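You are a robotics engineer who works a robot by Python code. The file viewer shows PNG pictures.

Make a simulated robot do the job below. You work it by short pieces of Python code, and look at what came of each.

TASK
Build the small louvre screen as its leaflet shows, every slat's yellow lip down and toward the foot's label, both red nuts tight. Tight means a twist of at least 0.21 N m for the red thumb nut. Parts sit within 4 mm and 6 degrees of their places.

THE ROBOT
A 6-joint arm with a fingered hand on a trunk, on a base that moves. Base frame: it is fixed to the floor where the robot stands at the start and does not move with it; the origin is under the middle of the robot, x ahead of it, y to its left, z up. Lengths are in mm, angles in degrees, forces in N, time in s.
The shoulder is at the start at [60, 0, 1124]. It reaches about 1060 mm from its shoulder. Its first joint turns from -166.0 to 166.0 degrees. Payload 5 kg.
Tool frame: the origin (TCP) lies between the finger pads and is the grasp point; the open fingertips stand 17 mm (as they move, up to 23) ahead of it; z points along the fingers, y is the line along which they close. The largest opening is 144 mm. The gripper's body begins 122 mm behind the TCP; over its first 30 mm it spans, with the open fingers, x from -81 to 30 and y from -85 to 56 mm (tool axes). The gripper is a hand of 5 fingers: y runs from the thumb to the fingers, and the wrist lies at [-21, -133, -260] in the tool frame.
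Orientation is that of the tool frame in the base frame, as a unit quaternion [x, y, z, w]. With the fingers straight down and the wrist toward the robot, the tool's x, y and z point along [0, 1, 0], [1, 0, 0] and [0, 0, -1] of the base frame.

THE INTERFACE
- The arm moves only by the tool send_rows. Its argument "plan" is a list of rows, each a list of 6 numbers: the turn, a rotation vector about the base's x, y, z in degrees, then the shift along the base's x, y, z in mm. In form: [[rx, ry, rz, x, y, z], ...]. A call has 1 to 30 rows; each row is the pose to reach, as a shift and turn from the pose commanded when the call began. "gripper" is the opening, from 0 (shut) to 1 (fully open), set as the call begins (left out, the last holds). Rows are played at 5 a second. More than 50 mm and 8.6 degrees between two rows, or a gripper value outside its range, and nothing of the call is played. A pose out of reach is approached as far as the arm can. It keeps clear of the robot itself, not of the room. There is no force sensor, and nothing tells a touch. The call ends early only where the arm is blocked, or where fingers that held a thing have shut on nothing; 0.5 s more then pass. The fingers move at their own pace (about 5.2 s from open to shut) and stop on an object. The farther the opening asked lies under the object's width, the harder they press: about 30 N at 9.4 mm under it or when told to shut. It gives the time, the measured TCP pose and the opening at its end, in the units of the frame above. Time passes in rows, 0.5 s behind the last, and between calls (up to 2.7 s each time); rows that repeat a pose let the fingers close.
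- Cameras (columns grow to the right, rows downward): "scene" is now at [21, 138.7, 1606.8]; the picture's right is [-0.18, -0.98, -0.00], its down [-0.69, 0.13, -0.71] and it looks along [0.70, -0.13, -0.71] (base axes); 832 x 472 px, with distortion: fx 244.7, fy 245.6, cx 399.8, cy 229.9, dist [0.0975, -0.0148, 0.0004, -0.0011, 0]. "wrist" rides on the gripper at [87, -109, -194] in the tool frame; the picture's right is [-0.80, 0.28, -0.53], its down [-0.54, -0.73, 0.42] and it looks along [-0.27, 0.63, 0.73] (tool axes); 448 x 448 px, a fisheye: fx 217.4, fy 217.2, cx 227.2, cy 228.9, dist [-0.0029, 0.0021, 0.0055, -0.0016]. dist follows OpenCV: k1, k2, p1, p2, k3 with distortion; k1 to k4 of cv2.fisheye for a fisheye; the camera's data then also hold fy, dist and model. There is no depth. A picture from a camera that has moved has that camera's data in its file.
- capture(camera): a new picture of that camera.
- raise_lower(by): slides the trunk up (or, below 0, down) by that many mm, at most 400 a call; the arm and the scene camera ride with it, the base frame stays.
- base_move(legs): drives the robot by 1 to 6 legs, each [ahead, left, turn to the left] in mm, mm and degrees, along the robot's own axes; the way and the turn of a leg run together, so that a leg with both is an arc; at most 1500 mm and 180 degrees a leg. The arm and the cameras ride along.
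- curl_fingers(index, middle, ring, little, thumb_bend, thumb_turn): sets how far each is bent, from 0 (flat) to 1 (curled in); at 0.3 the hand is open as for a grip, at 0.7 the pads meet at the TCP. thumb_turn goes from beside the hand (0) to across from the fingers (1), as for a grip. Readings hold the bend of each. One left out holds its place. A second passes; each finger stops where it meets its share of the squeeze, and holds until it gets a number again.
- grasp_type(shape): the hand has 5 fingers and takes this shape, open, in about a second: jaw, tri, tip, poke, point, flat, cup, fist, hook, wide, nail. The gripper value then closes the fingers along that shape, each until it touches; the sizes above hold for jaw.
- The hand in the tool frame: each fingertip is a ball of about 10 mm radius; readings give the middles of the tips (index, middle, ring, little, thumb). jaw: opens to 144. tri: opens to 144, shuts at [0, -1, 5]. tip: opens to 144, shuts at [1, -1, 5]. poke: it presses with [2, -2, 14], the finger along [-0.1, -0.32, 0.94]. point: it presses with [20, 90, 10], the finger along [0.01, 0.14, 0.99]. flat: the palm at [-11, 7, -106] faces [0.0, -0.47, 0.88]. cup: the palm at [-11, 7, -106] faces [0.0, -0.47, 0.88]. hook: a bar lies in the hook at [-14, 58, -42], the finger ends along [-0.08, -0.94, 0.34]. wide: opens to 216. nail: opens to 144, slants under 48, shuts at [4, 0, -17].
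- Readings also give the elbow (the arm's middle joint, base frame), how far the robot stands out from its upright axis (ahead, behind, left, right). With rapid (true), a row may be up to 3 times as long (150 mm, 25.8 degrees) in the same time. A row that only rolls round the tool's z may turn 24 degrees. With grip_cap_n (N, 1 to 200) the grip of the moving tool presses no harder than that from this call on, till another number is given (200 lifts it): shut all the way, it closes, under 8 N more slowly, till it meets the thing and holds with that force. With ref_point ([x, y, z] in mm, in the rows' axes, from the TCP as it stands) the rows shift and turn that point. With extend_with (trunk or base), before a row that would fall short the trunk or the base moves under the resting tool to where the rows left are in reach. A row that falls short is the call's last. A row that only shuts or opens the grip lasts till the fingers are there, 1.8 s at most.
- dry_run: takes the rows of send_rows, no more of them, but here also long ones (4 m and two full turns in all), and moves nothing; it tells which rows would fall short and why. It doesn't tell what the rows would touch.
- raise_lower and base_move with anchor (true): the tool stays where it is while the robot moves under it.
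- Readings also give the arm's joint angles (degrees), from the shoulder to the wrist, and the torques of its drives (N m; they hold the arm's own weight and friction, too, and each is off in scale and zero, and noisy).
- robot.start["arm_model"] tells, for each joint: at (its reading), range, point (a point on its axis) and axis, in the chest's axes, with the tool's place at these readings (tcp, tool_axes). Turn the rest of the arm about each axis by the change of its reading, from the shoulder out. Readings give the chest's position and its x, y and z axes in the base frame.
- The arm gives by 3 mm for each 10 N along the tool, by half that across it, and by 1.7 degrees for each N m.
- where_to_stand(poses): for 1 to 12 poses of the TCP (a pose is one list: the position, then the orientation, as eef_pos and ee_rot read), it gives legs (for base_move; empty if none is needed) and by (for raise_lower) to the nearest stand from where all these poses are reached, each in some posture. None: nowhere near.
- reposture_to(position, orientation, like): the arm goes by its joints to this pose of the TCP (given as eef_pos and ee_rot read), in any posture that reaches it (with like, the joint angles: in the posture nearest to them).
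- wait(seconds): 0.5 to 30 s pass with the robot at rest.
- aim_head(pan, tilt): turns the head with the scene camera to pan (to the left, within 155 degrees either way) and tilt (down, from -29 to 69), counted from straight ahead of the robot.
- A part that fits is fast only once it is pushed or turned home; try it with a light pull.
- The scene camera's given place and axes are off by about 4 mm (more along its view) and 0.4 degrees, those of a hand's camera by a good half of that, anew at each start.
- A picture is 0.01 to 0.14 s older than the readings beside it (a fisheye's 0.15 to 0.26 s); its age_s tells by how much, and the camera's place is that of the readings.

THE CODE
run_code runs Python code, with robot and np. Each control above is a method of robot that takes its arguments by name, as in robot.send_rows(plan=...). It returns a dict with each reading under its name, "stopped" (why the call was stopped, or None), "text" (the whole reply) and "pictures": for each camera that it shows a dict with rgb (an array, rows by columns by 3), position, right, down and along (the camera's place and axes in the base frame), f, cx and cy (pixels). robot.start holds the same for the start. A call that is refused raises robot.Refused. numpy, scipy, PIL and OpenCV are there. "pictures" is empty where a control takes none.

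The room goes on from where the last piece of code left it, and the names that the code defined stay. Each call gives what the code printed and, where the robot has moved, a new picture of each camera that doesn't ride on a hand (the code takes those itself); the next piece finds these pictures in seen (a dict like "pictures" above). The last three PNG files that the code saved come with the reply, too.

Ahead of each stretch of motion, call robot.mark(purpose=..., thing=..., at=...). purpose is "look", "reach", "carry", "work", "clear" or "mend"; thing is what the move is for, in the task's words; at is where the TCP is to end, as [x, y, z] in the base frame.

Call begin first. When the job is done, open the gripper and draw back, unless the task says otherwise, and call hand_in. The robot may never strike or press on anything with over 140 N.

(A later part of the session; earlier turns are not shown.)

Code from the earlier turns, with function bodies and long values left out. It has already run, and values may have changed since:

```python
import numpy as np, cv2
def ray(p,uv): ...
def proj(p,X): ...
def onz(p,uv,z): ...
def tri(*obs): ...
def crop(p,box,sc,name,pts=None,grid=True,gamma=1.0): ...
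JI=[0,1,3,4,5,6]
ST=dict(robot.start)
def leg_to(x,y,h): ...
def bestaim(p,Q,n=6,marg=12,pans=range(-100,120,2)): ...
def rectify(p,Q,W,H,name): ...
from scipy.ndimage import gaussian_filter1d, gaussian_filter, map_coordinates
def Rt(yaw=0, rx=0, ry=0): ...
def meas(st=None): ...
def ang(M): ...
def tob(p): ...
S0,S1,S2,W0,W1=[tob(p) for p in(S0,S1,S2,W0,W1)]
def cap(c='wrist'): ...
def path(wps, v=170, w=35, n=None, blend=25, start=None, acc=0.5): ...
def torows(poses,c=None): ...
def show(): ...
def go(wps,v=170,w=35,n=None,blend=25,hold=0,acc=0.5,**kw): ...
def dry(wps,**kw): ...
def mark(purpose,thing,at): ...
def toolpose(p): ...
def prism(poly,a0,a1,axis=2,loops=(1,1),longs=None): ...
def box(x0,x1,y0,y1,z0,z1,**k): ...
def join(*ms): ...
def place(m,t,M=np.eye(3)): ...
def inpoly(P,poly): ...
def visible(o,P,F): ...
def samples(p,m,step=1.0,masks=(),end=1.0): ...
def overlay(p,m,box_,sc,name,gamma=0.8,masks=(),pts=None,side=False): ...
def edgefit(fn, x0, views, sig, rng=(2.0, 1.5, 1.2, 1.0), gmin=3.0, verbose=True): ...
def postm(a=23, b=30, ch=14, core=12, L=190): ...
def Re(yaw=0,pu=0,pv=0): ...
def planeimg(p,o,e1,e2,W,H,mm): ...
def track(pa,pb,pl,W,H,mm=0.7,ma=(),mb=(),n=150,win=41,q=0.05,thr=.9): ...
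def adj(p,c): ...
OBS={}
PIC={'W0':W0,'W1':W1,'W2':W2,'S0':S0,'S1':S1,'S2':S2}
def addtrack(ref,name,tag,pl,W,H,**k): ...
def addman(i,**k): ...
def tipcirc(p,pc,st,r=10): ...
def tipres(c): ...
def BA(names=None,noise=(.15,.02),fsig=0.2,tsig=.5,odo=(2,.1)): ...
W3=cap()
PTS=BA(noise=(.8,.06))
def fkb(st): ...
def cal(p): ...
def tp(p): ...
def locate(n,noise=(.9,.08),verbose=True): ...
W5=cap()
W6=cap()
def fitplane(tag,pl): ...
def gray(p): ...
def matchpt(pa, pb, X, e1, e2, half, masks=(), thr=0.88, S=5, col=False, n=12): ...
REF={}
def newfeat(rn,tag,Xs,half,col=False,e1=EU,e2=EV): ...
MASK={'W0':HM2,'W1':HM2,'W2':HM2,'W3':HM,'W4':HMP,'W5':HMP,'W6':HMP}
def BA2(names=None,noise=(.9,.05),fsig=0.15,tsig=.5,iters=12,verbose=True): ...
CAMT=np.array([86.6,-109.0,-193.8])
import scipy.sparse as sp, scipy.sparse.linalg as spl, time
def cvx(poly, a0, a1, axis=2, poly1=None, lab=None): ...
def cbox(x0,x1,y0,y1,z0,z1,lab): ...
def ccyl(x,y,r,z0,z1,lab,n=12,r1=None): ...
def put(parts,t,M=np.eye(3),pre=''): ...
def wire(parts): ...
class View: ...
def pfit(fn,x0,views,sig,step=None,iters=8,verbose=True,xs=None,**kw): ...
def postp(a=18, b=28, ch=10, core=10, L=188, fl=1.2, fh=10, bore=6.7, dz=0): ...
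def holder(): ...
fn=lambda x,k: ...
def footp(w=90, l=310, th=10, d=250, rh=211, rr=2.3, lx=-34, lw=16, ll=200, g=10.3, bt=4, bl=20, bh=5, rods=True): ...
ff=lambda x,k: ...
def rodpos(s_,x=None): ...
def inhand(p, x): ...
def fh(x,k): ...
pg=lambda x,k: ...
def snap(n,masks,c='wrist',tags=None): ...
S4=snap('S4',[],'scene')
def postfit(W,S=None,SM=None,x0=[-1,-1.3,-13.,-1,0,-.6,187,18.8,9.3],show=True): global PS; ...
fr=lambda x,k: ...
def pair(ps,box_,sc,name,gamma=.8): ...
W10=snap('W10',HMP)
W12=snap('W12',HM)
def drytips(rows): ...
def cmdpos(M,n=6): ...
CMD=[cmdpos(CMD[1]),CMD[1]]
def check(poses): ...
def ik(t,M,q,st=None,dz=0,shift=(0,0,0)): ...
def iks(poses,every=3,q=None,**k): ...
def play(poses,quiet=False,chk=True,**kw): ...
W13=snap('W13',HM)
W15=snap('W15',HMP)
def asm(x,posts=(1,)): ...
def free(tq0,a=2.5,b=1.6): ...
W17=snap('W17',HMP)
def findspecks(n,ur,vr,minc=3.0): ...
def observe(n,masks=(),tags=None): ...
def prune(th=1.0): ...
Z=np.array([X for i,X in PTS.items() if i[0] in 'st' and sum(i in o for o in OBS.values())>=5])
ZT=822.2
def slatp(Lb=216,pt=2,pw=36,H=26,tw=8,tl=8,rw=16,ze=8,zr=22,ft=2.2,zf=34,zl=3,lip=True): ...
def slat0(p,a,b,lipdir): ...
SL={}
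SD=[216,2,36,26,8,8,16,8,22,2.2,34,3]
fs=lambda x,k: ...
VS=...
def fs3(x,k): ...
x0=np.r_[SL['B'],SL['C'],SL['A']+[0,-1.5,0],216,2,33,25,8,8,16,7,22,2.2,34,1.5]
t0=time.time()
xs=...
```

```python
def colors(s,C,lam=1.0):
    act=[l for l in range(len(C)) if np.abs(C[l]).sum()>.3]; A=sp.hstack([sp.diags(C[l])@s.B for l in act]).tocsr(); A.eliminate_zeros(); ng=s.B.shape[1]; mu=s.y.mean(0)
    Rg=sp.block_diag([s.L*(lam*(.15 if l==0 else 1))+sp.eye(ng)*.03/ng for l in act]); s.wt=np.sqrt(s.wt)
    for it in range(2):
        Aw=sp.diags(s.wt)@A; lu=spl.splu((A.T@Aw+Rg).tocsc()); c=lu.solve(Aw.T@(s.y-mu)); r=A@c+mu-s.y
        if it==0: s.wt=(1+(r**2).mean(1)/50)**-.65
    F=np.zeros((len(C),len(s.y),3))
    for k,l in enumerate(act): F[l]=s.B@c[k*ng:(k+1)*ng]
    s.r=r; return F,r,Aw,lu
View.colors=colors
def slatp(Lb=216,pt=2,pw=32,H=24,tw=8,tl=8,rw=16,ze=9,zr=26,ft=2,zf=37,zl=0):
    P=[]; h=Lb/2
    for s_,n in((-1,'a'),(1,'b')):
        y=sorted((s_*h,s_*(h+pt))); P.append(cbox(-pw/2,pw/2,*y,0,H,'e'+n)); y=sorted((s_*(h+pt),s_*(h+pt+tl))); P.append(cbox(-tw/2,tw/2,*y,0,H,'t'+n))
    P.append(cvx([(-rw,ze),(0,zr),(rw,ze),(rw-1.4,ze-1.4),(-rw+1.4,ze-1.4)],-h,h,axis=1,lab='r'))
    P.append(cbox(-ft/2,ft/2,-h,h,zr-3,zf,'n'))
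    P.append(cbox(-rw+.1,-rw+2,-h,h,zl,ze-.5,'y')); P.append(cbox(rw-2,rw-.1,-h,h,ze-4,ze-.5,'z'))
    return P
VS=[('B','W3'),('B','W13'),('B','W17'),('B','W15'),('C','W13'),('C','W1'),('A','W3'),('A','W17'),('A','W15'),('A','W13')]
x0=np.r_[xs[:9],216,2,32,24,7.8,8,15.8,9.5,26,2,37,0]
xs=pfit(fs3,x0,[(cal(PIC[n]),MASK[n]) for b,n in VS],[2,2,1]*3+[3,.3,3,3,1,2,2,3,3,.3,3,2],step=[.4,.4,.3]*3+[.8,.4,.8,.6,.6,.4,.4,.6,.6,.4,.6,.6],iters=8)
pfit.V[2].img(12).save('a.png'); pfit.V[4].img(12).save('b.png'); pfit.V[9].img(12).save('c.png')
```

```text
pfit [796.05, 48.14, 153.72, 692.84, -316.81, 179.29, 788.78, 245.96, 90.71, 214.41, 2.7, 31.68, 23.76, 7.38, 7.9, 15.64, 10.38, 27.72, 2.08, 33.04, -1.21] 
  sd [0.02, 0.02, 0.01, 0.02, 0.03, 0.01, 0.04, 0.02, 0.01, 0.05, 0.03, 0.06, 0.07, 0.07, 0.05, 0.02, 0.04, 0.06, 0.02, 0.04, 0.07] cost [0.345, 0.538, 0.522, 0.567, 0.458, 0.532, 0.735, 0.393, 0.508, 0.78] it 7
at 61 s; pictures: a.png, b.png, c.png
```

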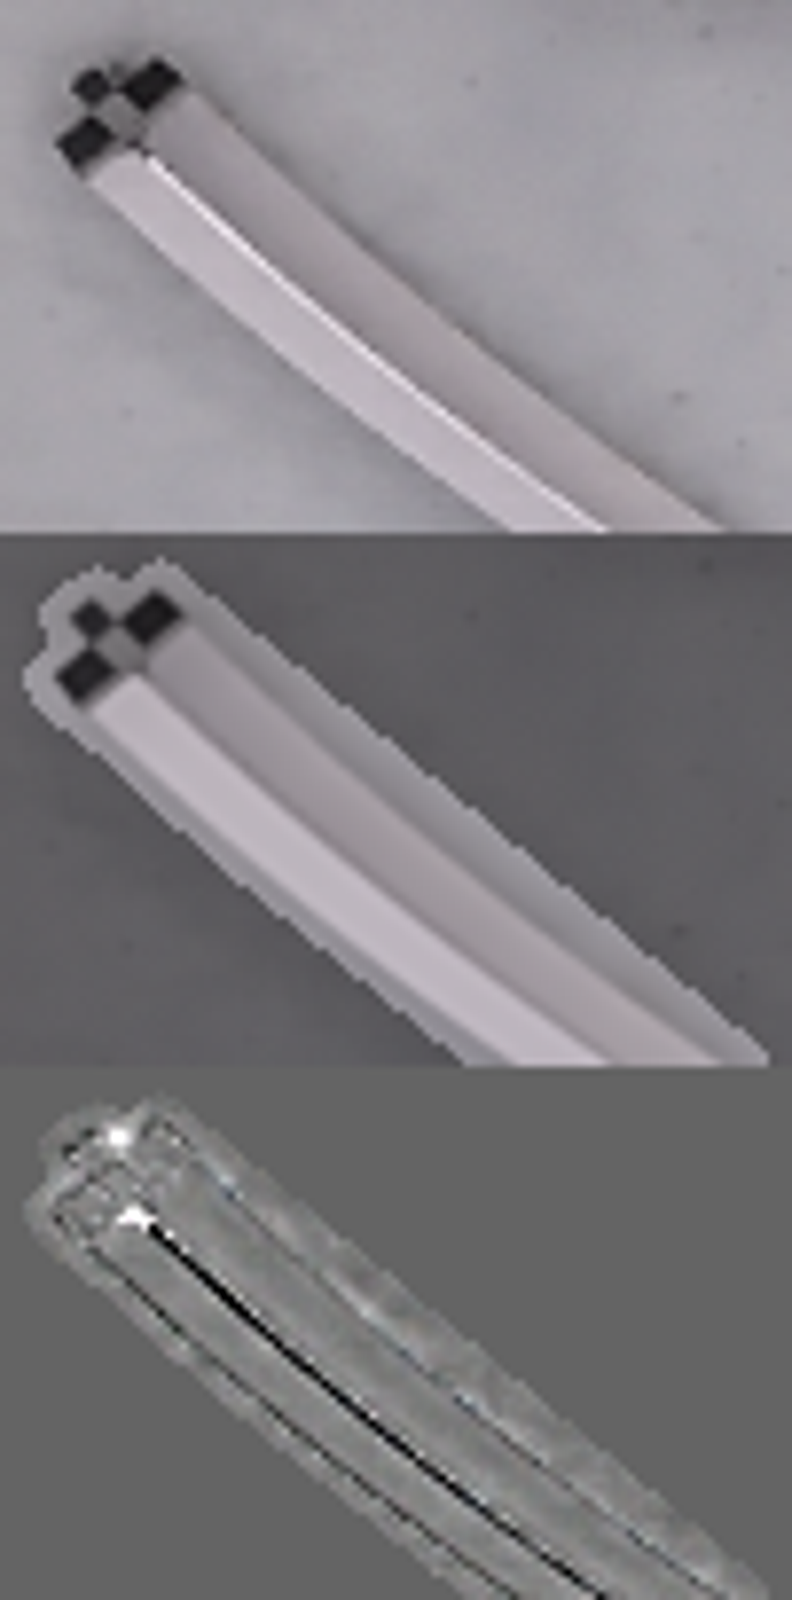

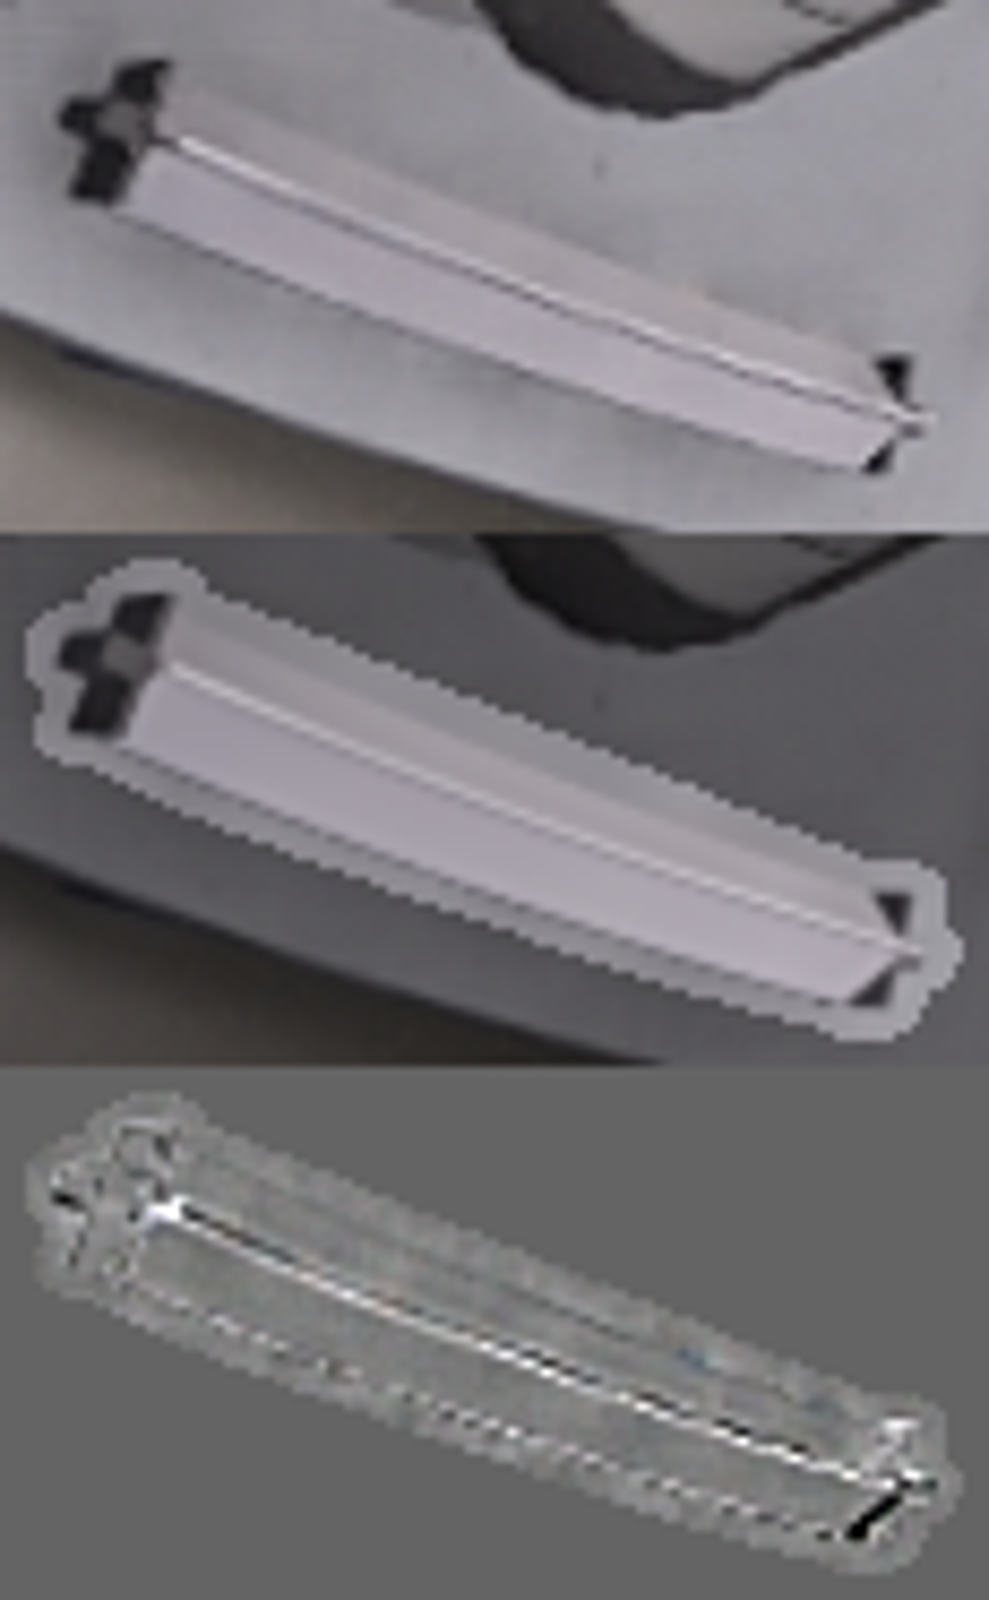

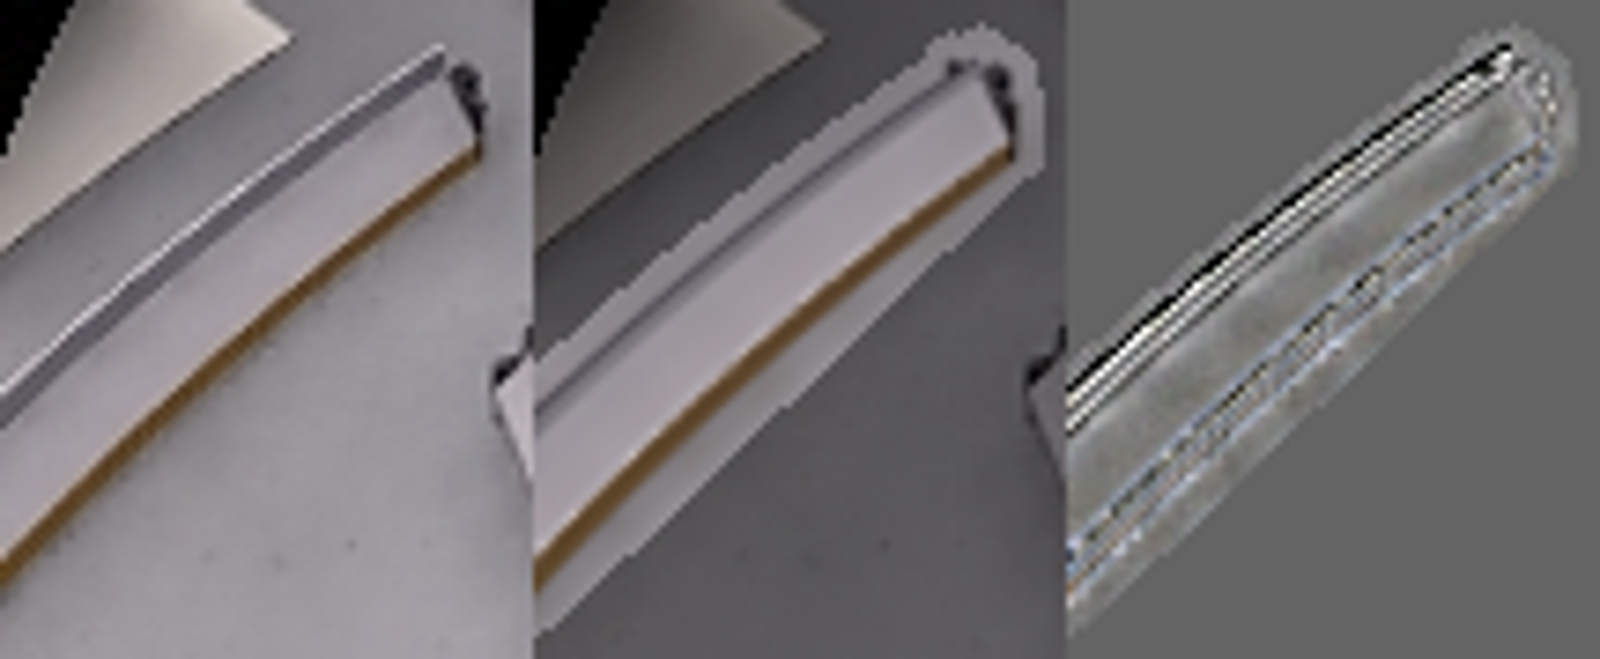

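```python
x1=xs.copy(); x1[19]=42
Vs=[View(cal(PIC[n]),fs3(x1,k),MASK[n]) for k,(b,n) in enumerate(VS)]
for zf in range(33,47):
    x1[19]=zf; print(zf,[round(float(np.sqrt((v.colors(v.cov(fs3(x1,k)))[1]**2).mean())),1) for k,v in enumerate(Vs)])
```

```text
33 [7.6, 9.8, 10.1, 10.9, 8.3, 8.2, 12.6, 6.9, 9.0, 12.8]
34 [7.6, 10.8, 10.3, 11.0, 8.7, 9.1, 12.2, 7.1, 8.8, 12.3]
35 [7.6, 11.6, 10.3, 11.1, 9.0, 10.1, 11.9, 6.9, 8.5, 11.9]
36 [7.5, 12.2, 10.4, 11.1, 9.3, 11.0, 12.0, 6.8, 8.1, 12.0]
37 [7.5, 12.6, 10.4, 11.1, 9.5, 11.8, 12.6, 6.7, 8.1, 12.8]
38 [7.5, 12.9, 10.4, 11.1, 9.8, 12.4, 12.1, 6.7, 7.9, 12.3]
39 [7.6, 13.0, 10.4, 11.1, 9.9, 12.8, 9.7, 6.7, 7.6, 10.1]
40 [7.7, 13.0, 10.5, 11.1, 10.0, 13.0, 10.2, 6.8, 7.2, 10.2]
41 [7.9, 12.9, 10.5, 11.1, 10.1, 13.1, 12.6, 6.9, 7.1, 12.7]
42 [8.1, 12.8, 10.6, 11.1, 10.1, 13.1, 14.3, 7.0, 7.0, 14.9]
43 [8.3, 12.9, 10.6, 11.1, 10.1, 13.1, 14.8, 7.1, 7.0, 15.7]
44 [8.6, 12.9, 10.6, 11.1, 10.1, 13.1, 14.8, 7.2, 7.1, 15.7]
45 [8.9, 13.1, 10.6, 11.0, 10.1, 13.0, 14.7, 7.4, 7.2, 15.5]
46 [9.1, 13.2, 10.7, 11.0, 10.1, 13.1, 14.5, 7.5, 7.2, 15.3]
at 61 s; pictures: none, as the robot has not moved
```

```python
def slatp(Lb=216,pt=2,pw=32,H=24,tw=8,tl=8,rw=16,ze=9,zr=26,ft=2,zf=37,zl=0,fo=1.5,ze2=10,zr2=26,rw2=16):
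    P=[]; h=Lb/2
    for s_,n in((-1,'a'),(1,'b')):
        y=sorted((s_*h,s_*(h+pt))); P.append(cbox(-pw/2,pw/2,*y,0,H,'e'+n)); y=sorted((s_*(h+pt),s_*(h+pt+tl))); P.append(cbox(-tw/2,tw/2,*y,0,H,'t'+n))
    P.append(cvx([(-rw,ze),(fo,zr),(fo,zr-2.8),(-rw+1.4,ze-1.4)],-h,h,axis=1,lab='r'))
    P.append(cvx([(rw2,ze2),(fo,zr2),(fo,zr2-2.8),(rw2-1.4,ze2-1.4)],-h,h,axis=1,lab='q'))
    P.append(cbox(fo-ft/2,fo+ft/2,-h,h,20,zf,'n'))
    P.append(cbox(-rw+.1,-rw+2,-h,h,zl,ze-.5,'y')); P.append(cbox(rw2-2,rw2-.1,-h,h,ze2-4,ze2-.5,'z'))
    return P
x0=np.r_[xs[:9],215.5,2,32,24,7.6,8,15.7,10.3,28,2,36.5,-.5,1.7,10,25,15.7]
xs=pfit(fs3,x0,[(cal(PIC[n]),MASK[n]) for b,n in VS],[2,2,1]*3+[3,0,3,3,1,2,2,3,3,.3,3,2,1,3,3,2],step=[.4,.4,.3]*3+[.8,.4,.8,.6,.6,.4,.4,.6,.6,.4,.6,.6,.3,.6,.6,.4],iters=9)
pfit.V[2].img(12).save('a.png'); pfit.V[4].img(12).save('b.png'); pfit.V[9].img(12).save('c.png')
```

```text
pfit [796.07, 48.11, 153.69, 693.31, -316.85, 179.33, 788.52, 245.46, 90.72, 214.97, 2.0, 31.82, 23.96, 7.41, 8.36, 15.87, 10.12, 28.49, 1.73, 37.83, -0.1, 1.95, 13.73, 28.55, 16.08] 
  sd [0.02, 0.02, 0.01, 0.02, 0.03, 0.01, 0.04, 0.02, 0.01, 0.04, 0.0, 0.06, 0.07, 0.06, 0.04, 0.03, 0.06, 0.06, 0.02, 0.03, 0.08, 0.02, 0.07, 0.11, 0.02] cost [0.273, 0.325, 0.413, 0.429, 0.318, 0.359, 0.524, 0.288, 0.385, 0.549] it 8
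at 61 s; pictures: a.png, b.png, c.png
```

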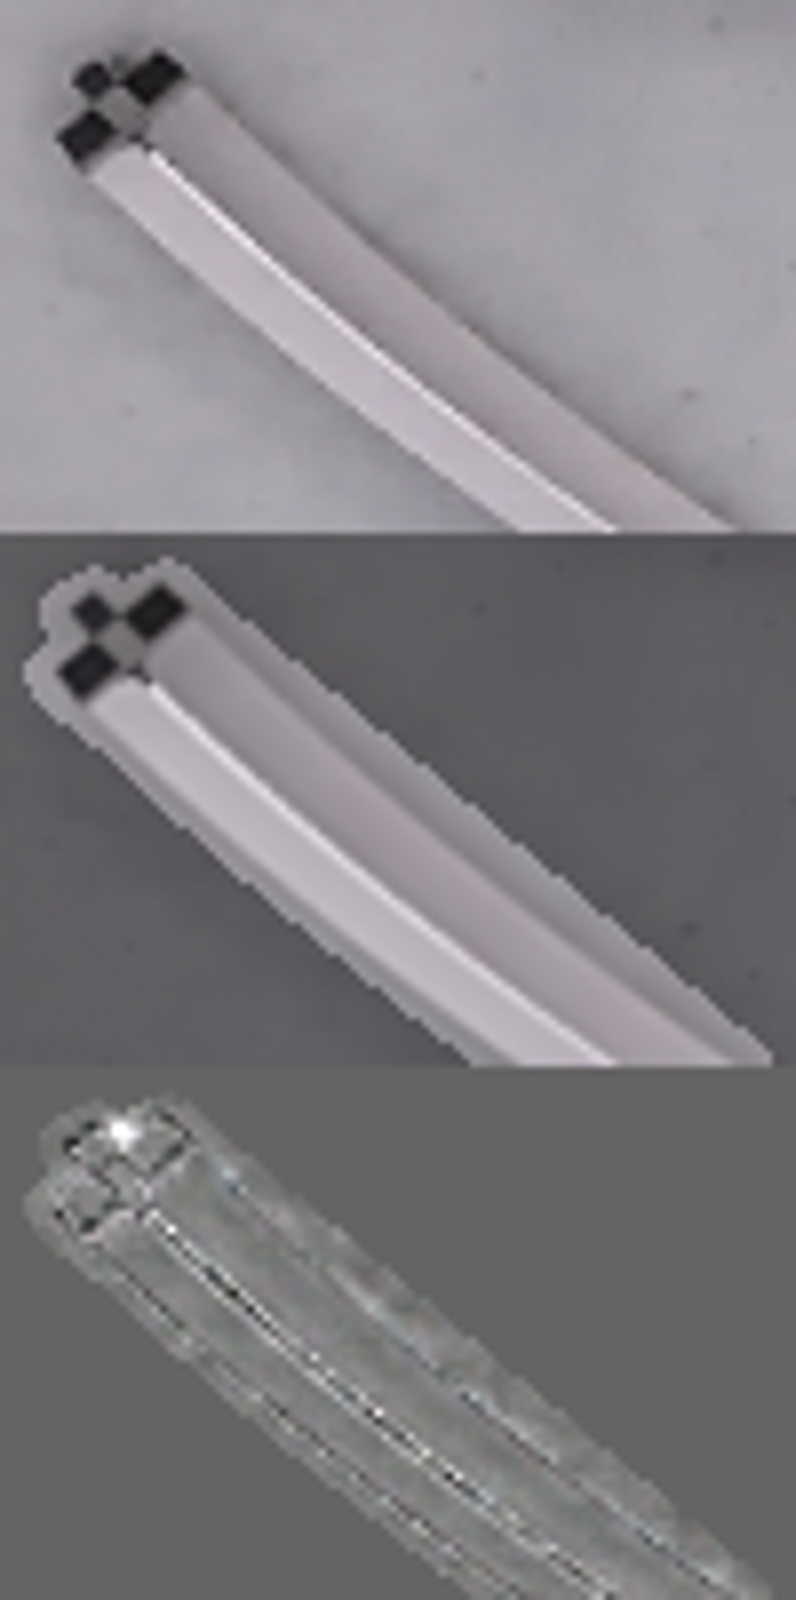

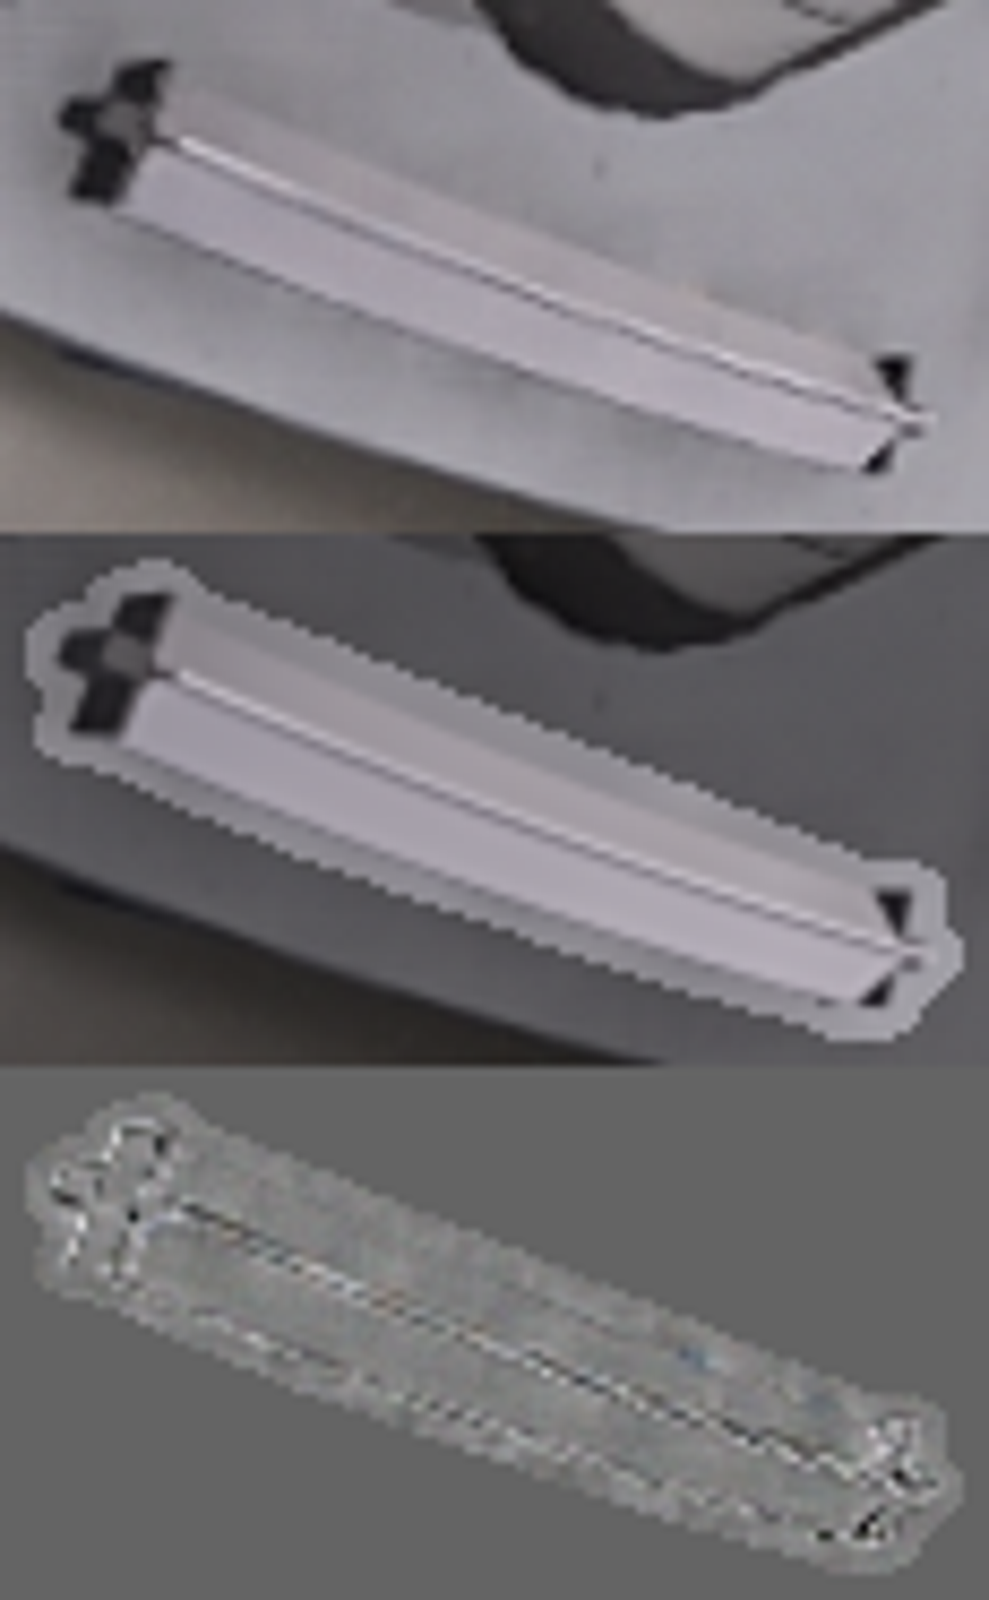

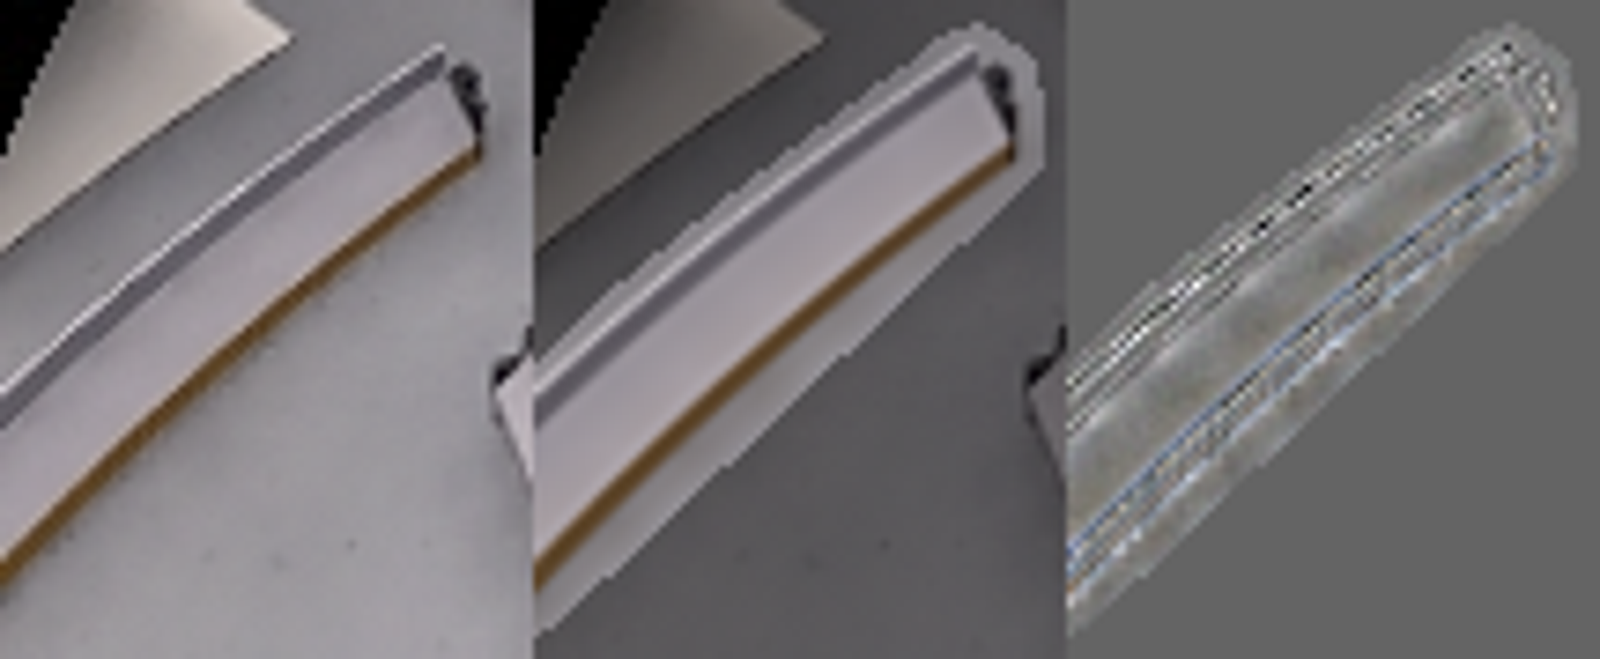

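```python
SD=xs[9:].copy(); SL['B'],SL['C'],SL['A']=xs[:3].copy(),xs[3:6].copy(),xs[6:9].copy()
print('bolt',tri((cal(W1),(207.7,35)),(cal(W3),(315,88)),(cal(W5),(273.3,127.5))))
print('sign',tri((cal(W6),(341.7,99.8)),(cal(S1),(325,73))))
print('louvre tr',tri((cal(W12),(183,358.7)),(cal(W6),(143,356.3)),(cal(S1),(348.5,250.6))))
print('louvre br',tri((cal(W12),(113.5,405.3)),(cal(S1),(361.3,345))))
print('louvre tl',tri((cal(S0),(265,159.3)),(cal(S1),(166.3,276.3))))
print('optic tl',tri((cal(W17),(335,288.3)),(cal(W3),(189.7,48.7))))
print('optic tr',tri((cal(W1),(255,105.3)),(cal(W6),(359.7,336.7))))
fs=lambda x,k: put(slatp(*SD),[x[0],x[1],ZT],Re(x[2]))
SL['G']=slat0(W10,(30,207),(132,276),(1,0))
SL['G']=pfit(fs,SL['G'],[(cal(PIC[n]),MASK[n]) for n in('W10','W12')],[3,3,2],step=[.5,.5,.3],iters=12); pfit.V[0].img().save('a.png')
crop(S4,(420,135,530,200),14,'b.png',gamma=.8)
Sx=cap('scene'); t,M,P=fkb(ST)
crop(Sx,(230,90,400,240),9,'c.png',pts=proj(cal(Sx),np.r_[P[4:],[t,t+M@CAMT,P[4]+[0,50,0],P[4]-[0,50,0],P[4]+[0,0,50]]]))
```

```text
bolt (array([1148.7, -142.1, 1152.2]), [array([0. , 0.1]), array([-0. , -0.5]), array([0. , 0.3])])
sign (array([1144.4,  317.5, 1432.3]), [array([-0. ,  0.2]), array([-0.1, -0.1])])
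louvre tr (array([ 851.3,  324.2, 1088.2]), [array([0.3, 0.1]), array([-0.2, -0.1]), array([-0.,  0.])])
louvre br (array([699.7, 325.6, 826.3]), [array([-0.3, -0. ]), array([ 0.2, -0.1])])
louvre tl (array([ 853.9,  747.3, 1085.4]), [array([-0.1, -0. ]), array([ 0.2, -0. ])])
optic tl (array([1039.1,   64. , 1089.6]), [array([ 5.2, -2.5]), array([-3.6,  2.6])])
optic tr (array([1089.4, -346. , 1086.3]), [array([-0.1,  0.1]), array([ 0.1, -0. ])])
228.20479408225347
pfit [1015.33, 622.77, -180.46] 
  sd [0.01, 0.03, 0.01] cost [0.3, 0.296] it 4
at 61 s; pictures: a.png, b.png, c.png
```

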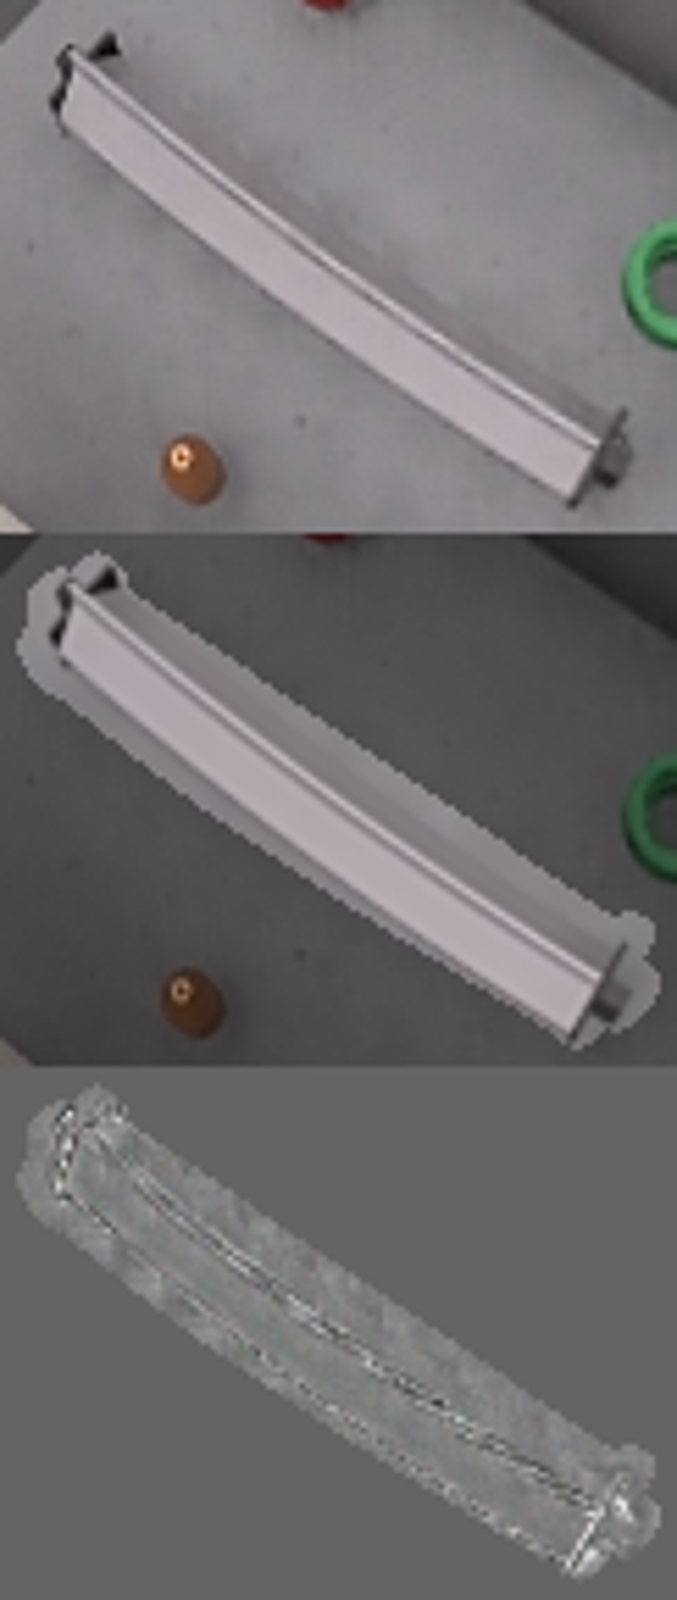

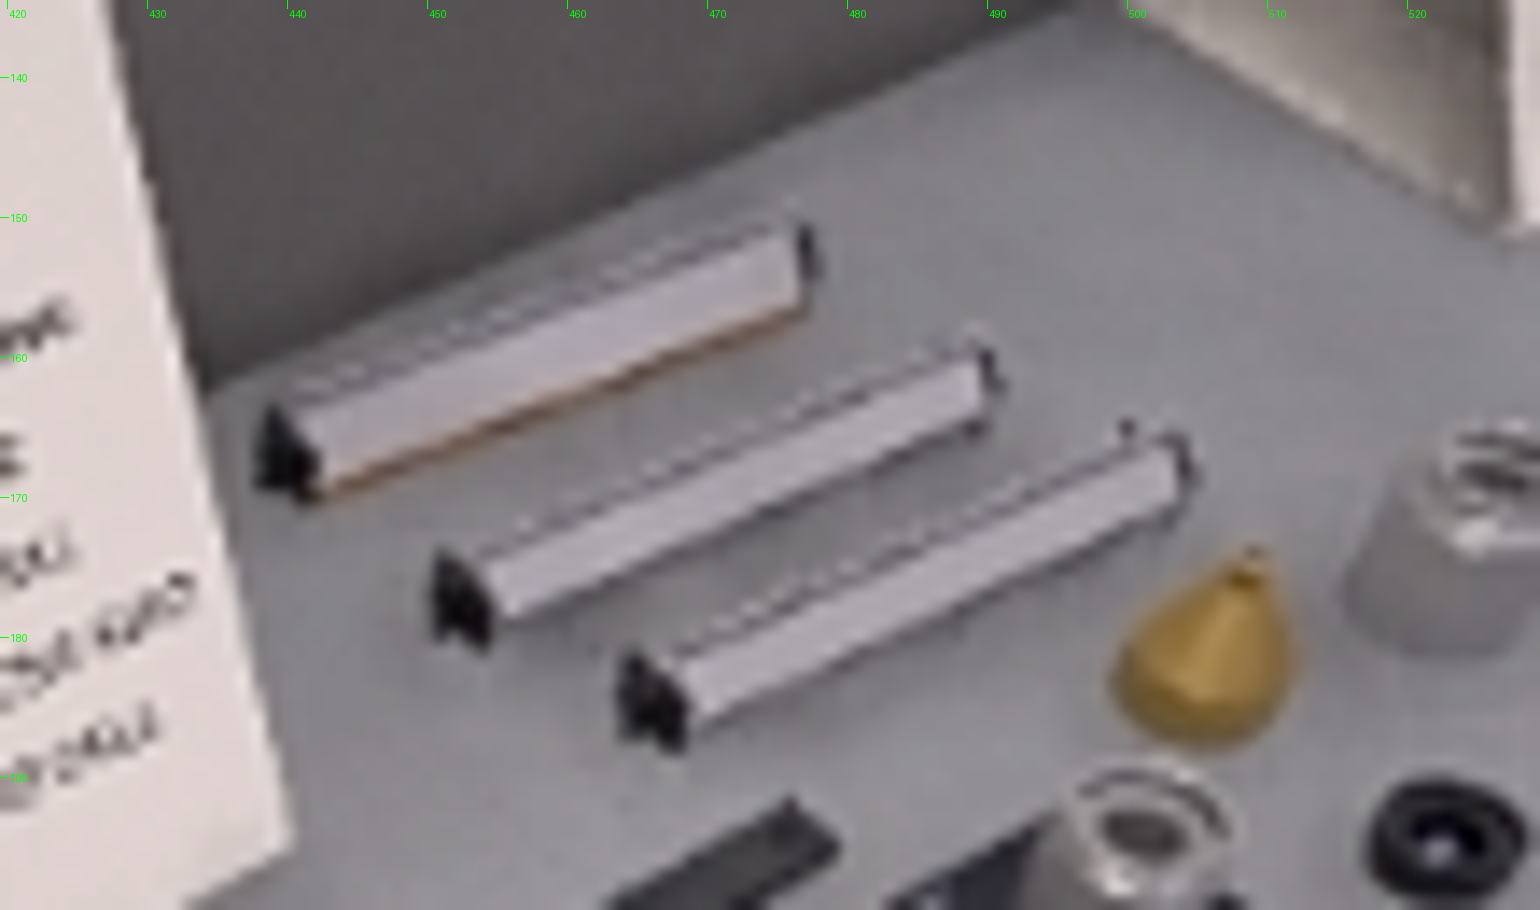

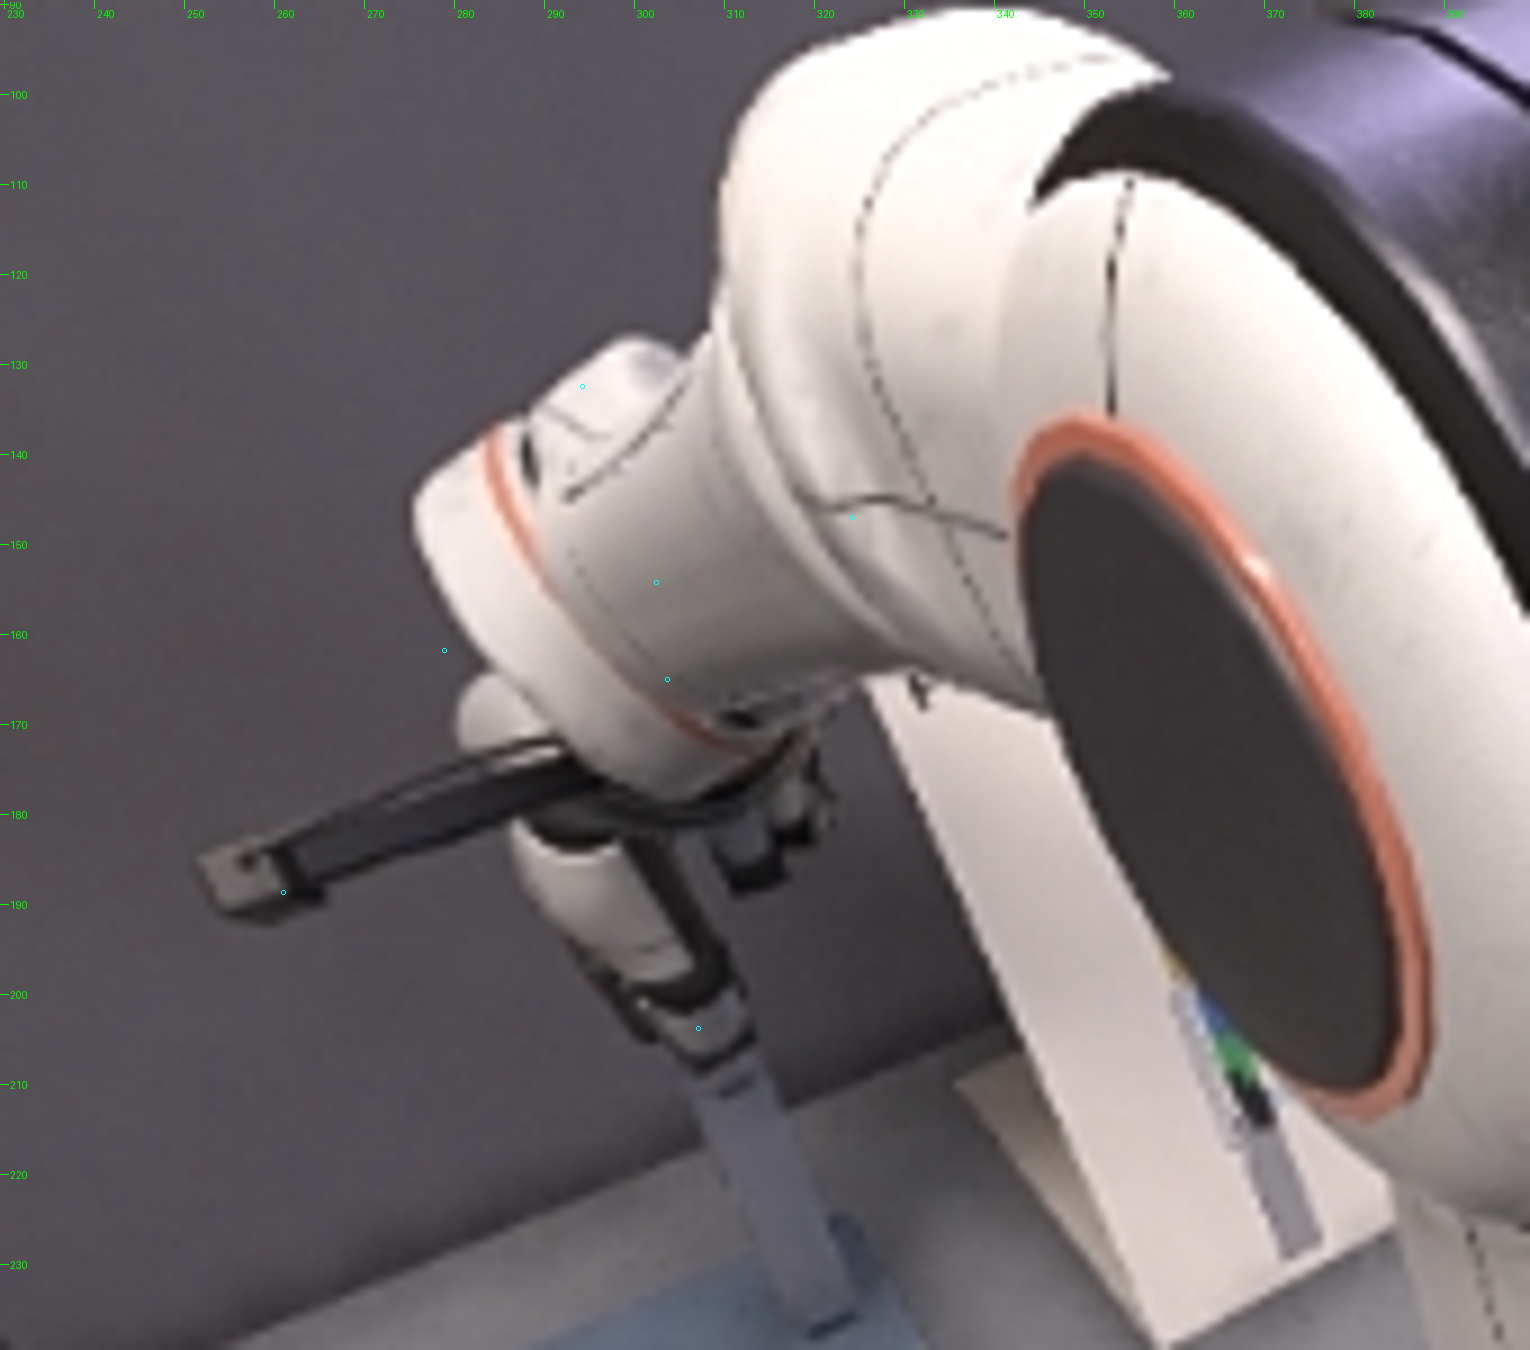

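```python
for b,a_,c_,ld in(('F',(439,164.3),(477.5,151),(-1,0)),('E',(451.5,174.7),(490,159.7),(1,0)),('D',(465,182),(503.8,166),(1,0))):
    SL[b]=slat0(S4,a_,c_,ld)
    SL[b]=pfit(fs,SL[b],[(cal(S4),[]),(cal(S1),[[(600,200),(700,200),(700,246),(600,246)]])],[4,4,2],step=[1,1,.5],iters=12)
print('optic tl',tri((cal(W15),(224,308.3)),(cal(W3),(189.7,48.7))))
print('pin tl',tri((cal(S0),(677.5,143)),(cal(S4),(526.5,83))),'bl',onz(cal(S0),(652.5,215),ZT+4))
OB={}
def obox(n,c,h,M=np.eye(3)): OB[n]=(np.array(c,float),np.array(h,float),M)
def leaflet(n,tl,tr,b_):
    tl,tr=np.array(tl,float),np.array(tr,float); e1=(tr-tl)/np.linalg.norm(tr-tl); e2=np.array(b_,float); e2-=e1*(e1@e2); L=np.linalg.norm(e2); e2/=L
    obox(n,(tl+tr)/2+e2*L/2,[np.linalg.norm(tr-tl)/2,L/2,2],np.c_[e1,e2,np.cross(e1,e2)])
    for f in(.15,.85): obox(n+'strut%d'%(f*100),np.r_[(tl+(tr-tl)*f)[:2]-[20,0],880],[60,3,60])
leaflet('louvre',(853.9,747.3,1087),(851.3,324.2,1088),(-151.6,1.4,-262))
leaflet('optic',(1073,74,1087),(1089.4,-346,1087),(-150,-5,-262))
obox('wall',(1245,0,1200),(100,3000,1200)); obox('table',(900,-600,800),(250,1380,22.2))
obox('postL',(1020.8,428.3,940),(10,14,103)); obox('postR',(1018,178.4,940),(10,14,103))
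def caps(a,b,r0,r1=None,n=None):
    a,b=np.array(a,float),np.array(b,float); n=n or max(2,int(np.linalg.norm(b-a)/(r0*.5))+1); s_=np.linspace(0,1,n)[:,None]
    return np.c_[a+(b-a)*s_,r0+((r1 or r0)-r0)*s_]
def handsph(w):
    k=w/2+10; py=58+.75*(k-10) if k<40 else 80+.33*(k-40); S=[caps((-21,-90,-204),(-21,-48,-152),38,30)]
    for x in(13,-8,-29,-50,-64): S.append(caps((-21+(x+21)*.5,-40,-148),(x,41,-90),22,17))
    S+=[caps((8,-35,-118),(6,-42-.3*k,-55),25,18),caps((6,-42-.3*k,-55),(4,-14-k*.95,-18),15,13),caps((4,-14-k*.95,-18),(0,-k,4),12,10)]
    for x0,x1 in((20,12),(-8,-12)): S+=[caps((x0,46,-84),(x0*.6+x1*.4,py,-32),12,11),caps((x0*.6+x1*.4,py,-32),(x1,k+25,-3),11,10),caps((x1,k+25,-3),(x1,k,5.5),10)]
    for x0,x1 in((-38,-35),(-68,-52)): S+=[caps((x0,44,-88),(x0,14,-42),12,11),caps((x0,14,-42),(x1,-18,-56),11),caps((x1,-18,-56),(x1,-8,-88),10)]
    S+=[caps((10,-85,-195),(90,-117,-203),13),np.array([[94,-118,-204,24]])]
    return np.concatenate(S)
def armsph(P):
    f=(P[4]-P[3])/np.linalg.norm(P[4]-P[3]); g=(P[5]-P[4])/np.linalg.norm(P[5]-P[4]); a=np.cross(f,g); a/=np.linalg.norm(a)+1e-9; b=np.cross(a,f); th=np.linspace(0,2*np.pi,12,endpoint=False)[:,None]
    rings=[np.c_[P[4]+s_*34*a+34*(np.cos(th)*f+np.sin(th)*b),np.full(12,13)] for s_ in(-1,0,1)]
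    return np.concatenate([caps(P[1],P[2],72),caps(P[3]-f*130,P[3]+f*60,66,62),caps(P[3]+f*60,P[4],56,50),caps(P[4]-g*18,P[5],42)]+rings)
def dists(S,skip=()):
    out={}
    for n,(c,h,M) in OB.items():
        if n in skip: continue
        d=np.abs((S[:,:3]-c)@M)-h; out[n]=(np.linalg.norm(np.maximum(d,0),axis=1)+np.minimum(d.max(1),0)-S[:,3]).min()
    return out
SLS=np.concatenate([caps((-104,y,22),(104,y,22),15) for y in(-4,0)])
def clear(poses,w=20,held=None,q=None,pr=True,every=0,**k):
    q=np.array(ST['joint angles']) if q is None else q; H=handsph(w); best={}; Q=[]
    for i,(t,M) in enumerate(poses):
        q,e,P=ik(t,M,q,**k); Q.append(q[JI])
        if e>1: print('no ik',i,t)
        if every and i%every==0: print(i,t,ang(M),q[JI],'elbow',P[2])
        for nm,S in(('hand',np.c_[H[:,:3]@M.T+t,H[:,3]]),('arm',armsph(P)))+((('part',np.c_[held[:,:3]@M.T+t,held[:,3]]),) if held is not None else ()):
            for n,d in dists(S).items():
                if d<best.get((nm,n),(40,))[0]: best[(nm,n)]=(round(d),i)
    Q=np.array(Q)
    if pr: print(len(poses),'rows; clear',best,'\n  qmin',Q.min(0),'qmax',Q.max(0),'qend',Q[-1],'maxstep',np.abs(np.diff(Q,axis=0)).max(0) if len(Q)>1 else '')
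    clear.best=best; clear.Q=Q
    return q
GZ=38.2
def spose(b,flip=False,rx=0):
    x=SL[b]; M=Rt(x[2]+(180 if flip else 0),rx); fin=np.array([x[0],x[1],ZT])+Re(x[2])@[1.95,0,GZ-4.6]
    return fin-M@[0,-.5,4.6],M
gA,MA=spose('A'); c=CMD[0].copy(); print(gA)
psA=path([(c+[0,0,72],None),([940,200,1085],Rt(25)),([835,205,990],Rt(75)),(gA+[0,-28,50],MA),(gA+[0,-10,24],MA)],v=150,w=38,blend=20)
q=clear(psA,every=3); print(check(psA))
q=clear([(gA,MA)],q=q)
gP=np.array([1021.5,303.3,836+GZ])
for dz in(0,-60,57): 
    q2=clear(path([(gP,None)],start=(gP+[0,0,200],Rt(-.6)),n=10),w=14,q=np.array([-20,5,0,100,-30,40,20.]),dz=dz)
```

```text
227.67777863146594
pfit [1073.22, -572.61, -4.53] 
  sd [0.07, 0.11, 0.04] cost [0.568, 0.519] it 4
226.75526896651672
pfit [985.47, -574.05, 177.05] 
  sd [0.06, 0.11, 0.04] cost [0.503, 0.497] it 4
226.77440997692366
pfit [914.39, -593.03, 177.64] 
  sd [0.05, 0.11, 0.04] cost [0.539, 0.557] it 6
optic tl (array([1045.3,   76.9, 1084.3]), [array([ 8.5, -1.3]), array([-9.8,  1.3])])
pin tl (array([1093.8, -928.8, 1082.1]), [array([ 0.4, -0.4]), array([-0.2,  0.4])]) bl [ 935.1 -921.   826.2]
[788.5 247.9 860.4]
0 [1016.8  179.2 1010.9] [-0.5  0.2  0.1] [ -3.5   6.9 117.4 -13.   22.1   5. ] elbow [ 524.1  135.  1470.7]
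3 [1011.1  180.8 1075. ] [1.4 0.2 0.1] [ -3.1   1.7 113.7 -10.5  32.1  -4.4] elbow [ 492.5  132.6 1476.6]
6 [ 948.4  197.6 1083.6] [22.3  0.   0. ] [  0.7  -6.1 120.8  15.5  38.3 -49.8] elbow [ 444.3  129.7 1480.1]
9 [ 900.2  201.9 1049. ] [44.  0.  0.] [  5.7  -5.9 125.8  29.8  49.4 -90.1] elbow [ 445.6  129.4 1480.1]
12 [ 854.7  204.1 1007.8] [65.6  0.   0. ] [   8.7   -2.1  128.3   30.2   61.7 -119.7] elbow [ 469.   125.8 1479.2]
15 [810.8 212.7 948.7] [83.2  0.   0. ] [   8.2    3.7  131.9   29.1   65.4 -140. ] elbow [ 504.2  121.2 1474.7]
18 [788.5 234.8 888.9] [90.7  0.   0. ] [   4.6   10.7  134.6   34.4   59.8 -149.5] elbow [ 547.   121.9 1464.5]
20 rows; clear {('hand', 'optic'): (28, 0), ('hand', 'postR'): (-1, 1), ('hand', 'louvre'): (15, 19)} 
  qmin [  -3.5   -7.   113.7  -13.1   22.1 -149.7] qmax [  9.1  11.3 134.7  35.4  66.    5. ] qend [   4.1   11.3  134.7   35.4   59.  -149.7] maxstep [ 1.8  2.8  2.6  9.4  4.3 16. ]
True
1 rows; clear {('hand', 'louvre'): (13, 0), ('hand', 'table'): (23, 0)} 
  qmin [   2.5   14.9  134.9   39.9   55.5 -152. ] qmax [   2.5   14.9  134.9   39.9   55.5 -152. ] qend [   2.5   14.9  134.9   39.9   55.5 -152. ] maxstep 
10 rows; clear {('hand', 'postR'): (32, 3), ('hand', 'louvre'): (27, 8), ('arm', 'louvre'): (12, 9), ('hand', 'table'): (37, 9)} 
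  qmin [-18.8   7.2 108.1 -77.   14.1  26.5] qmax [-18.8  24.6 116.5 -32.2  36.3  85.6] qend [-18.8  24.6 116.5 -77.   14.1  85.6] maxstep [ 0.   2.9  1.7 10.1  3.9 11.3]
10 rows; clear {('hand', 'postR'): (32, 3), ('hand', 'louvre'): (27, 8), ('arm', 'louvre'): (22, 9), ('hand', 'table'): (37, 9)} 
  qmin [-18.8   4.6 102.6 -51.6  18.6  19. ] qmax [-18.7  17.9 115.5 -30.5  45.3  57.1] qend [-18.8  17.9 115.5 -51.6  18.6  57.1] maxstep [0.  2.4 2.4 4.9 4.2 6.8]
10 rows; clear {('hand', 'postR'): (32, 3), ('hand', 'louvre'): (27, 8), ('arm', 'louvre'): (20, 8), ('hand', 'table'): (37, 9)} 
  qmin [ -18.8   10.9  112.1 -108.8   13.5   35.9] qmax [-18.8  31.8 116.5 -36.5  28.2 118.1] qend [ -18.8   31.8  116.  -108.8   14.   118.1] maxstep [ 0.   3.4  1.2 15.2  3.4 16.2]
at 61 s; pictures: scene
```

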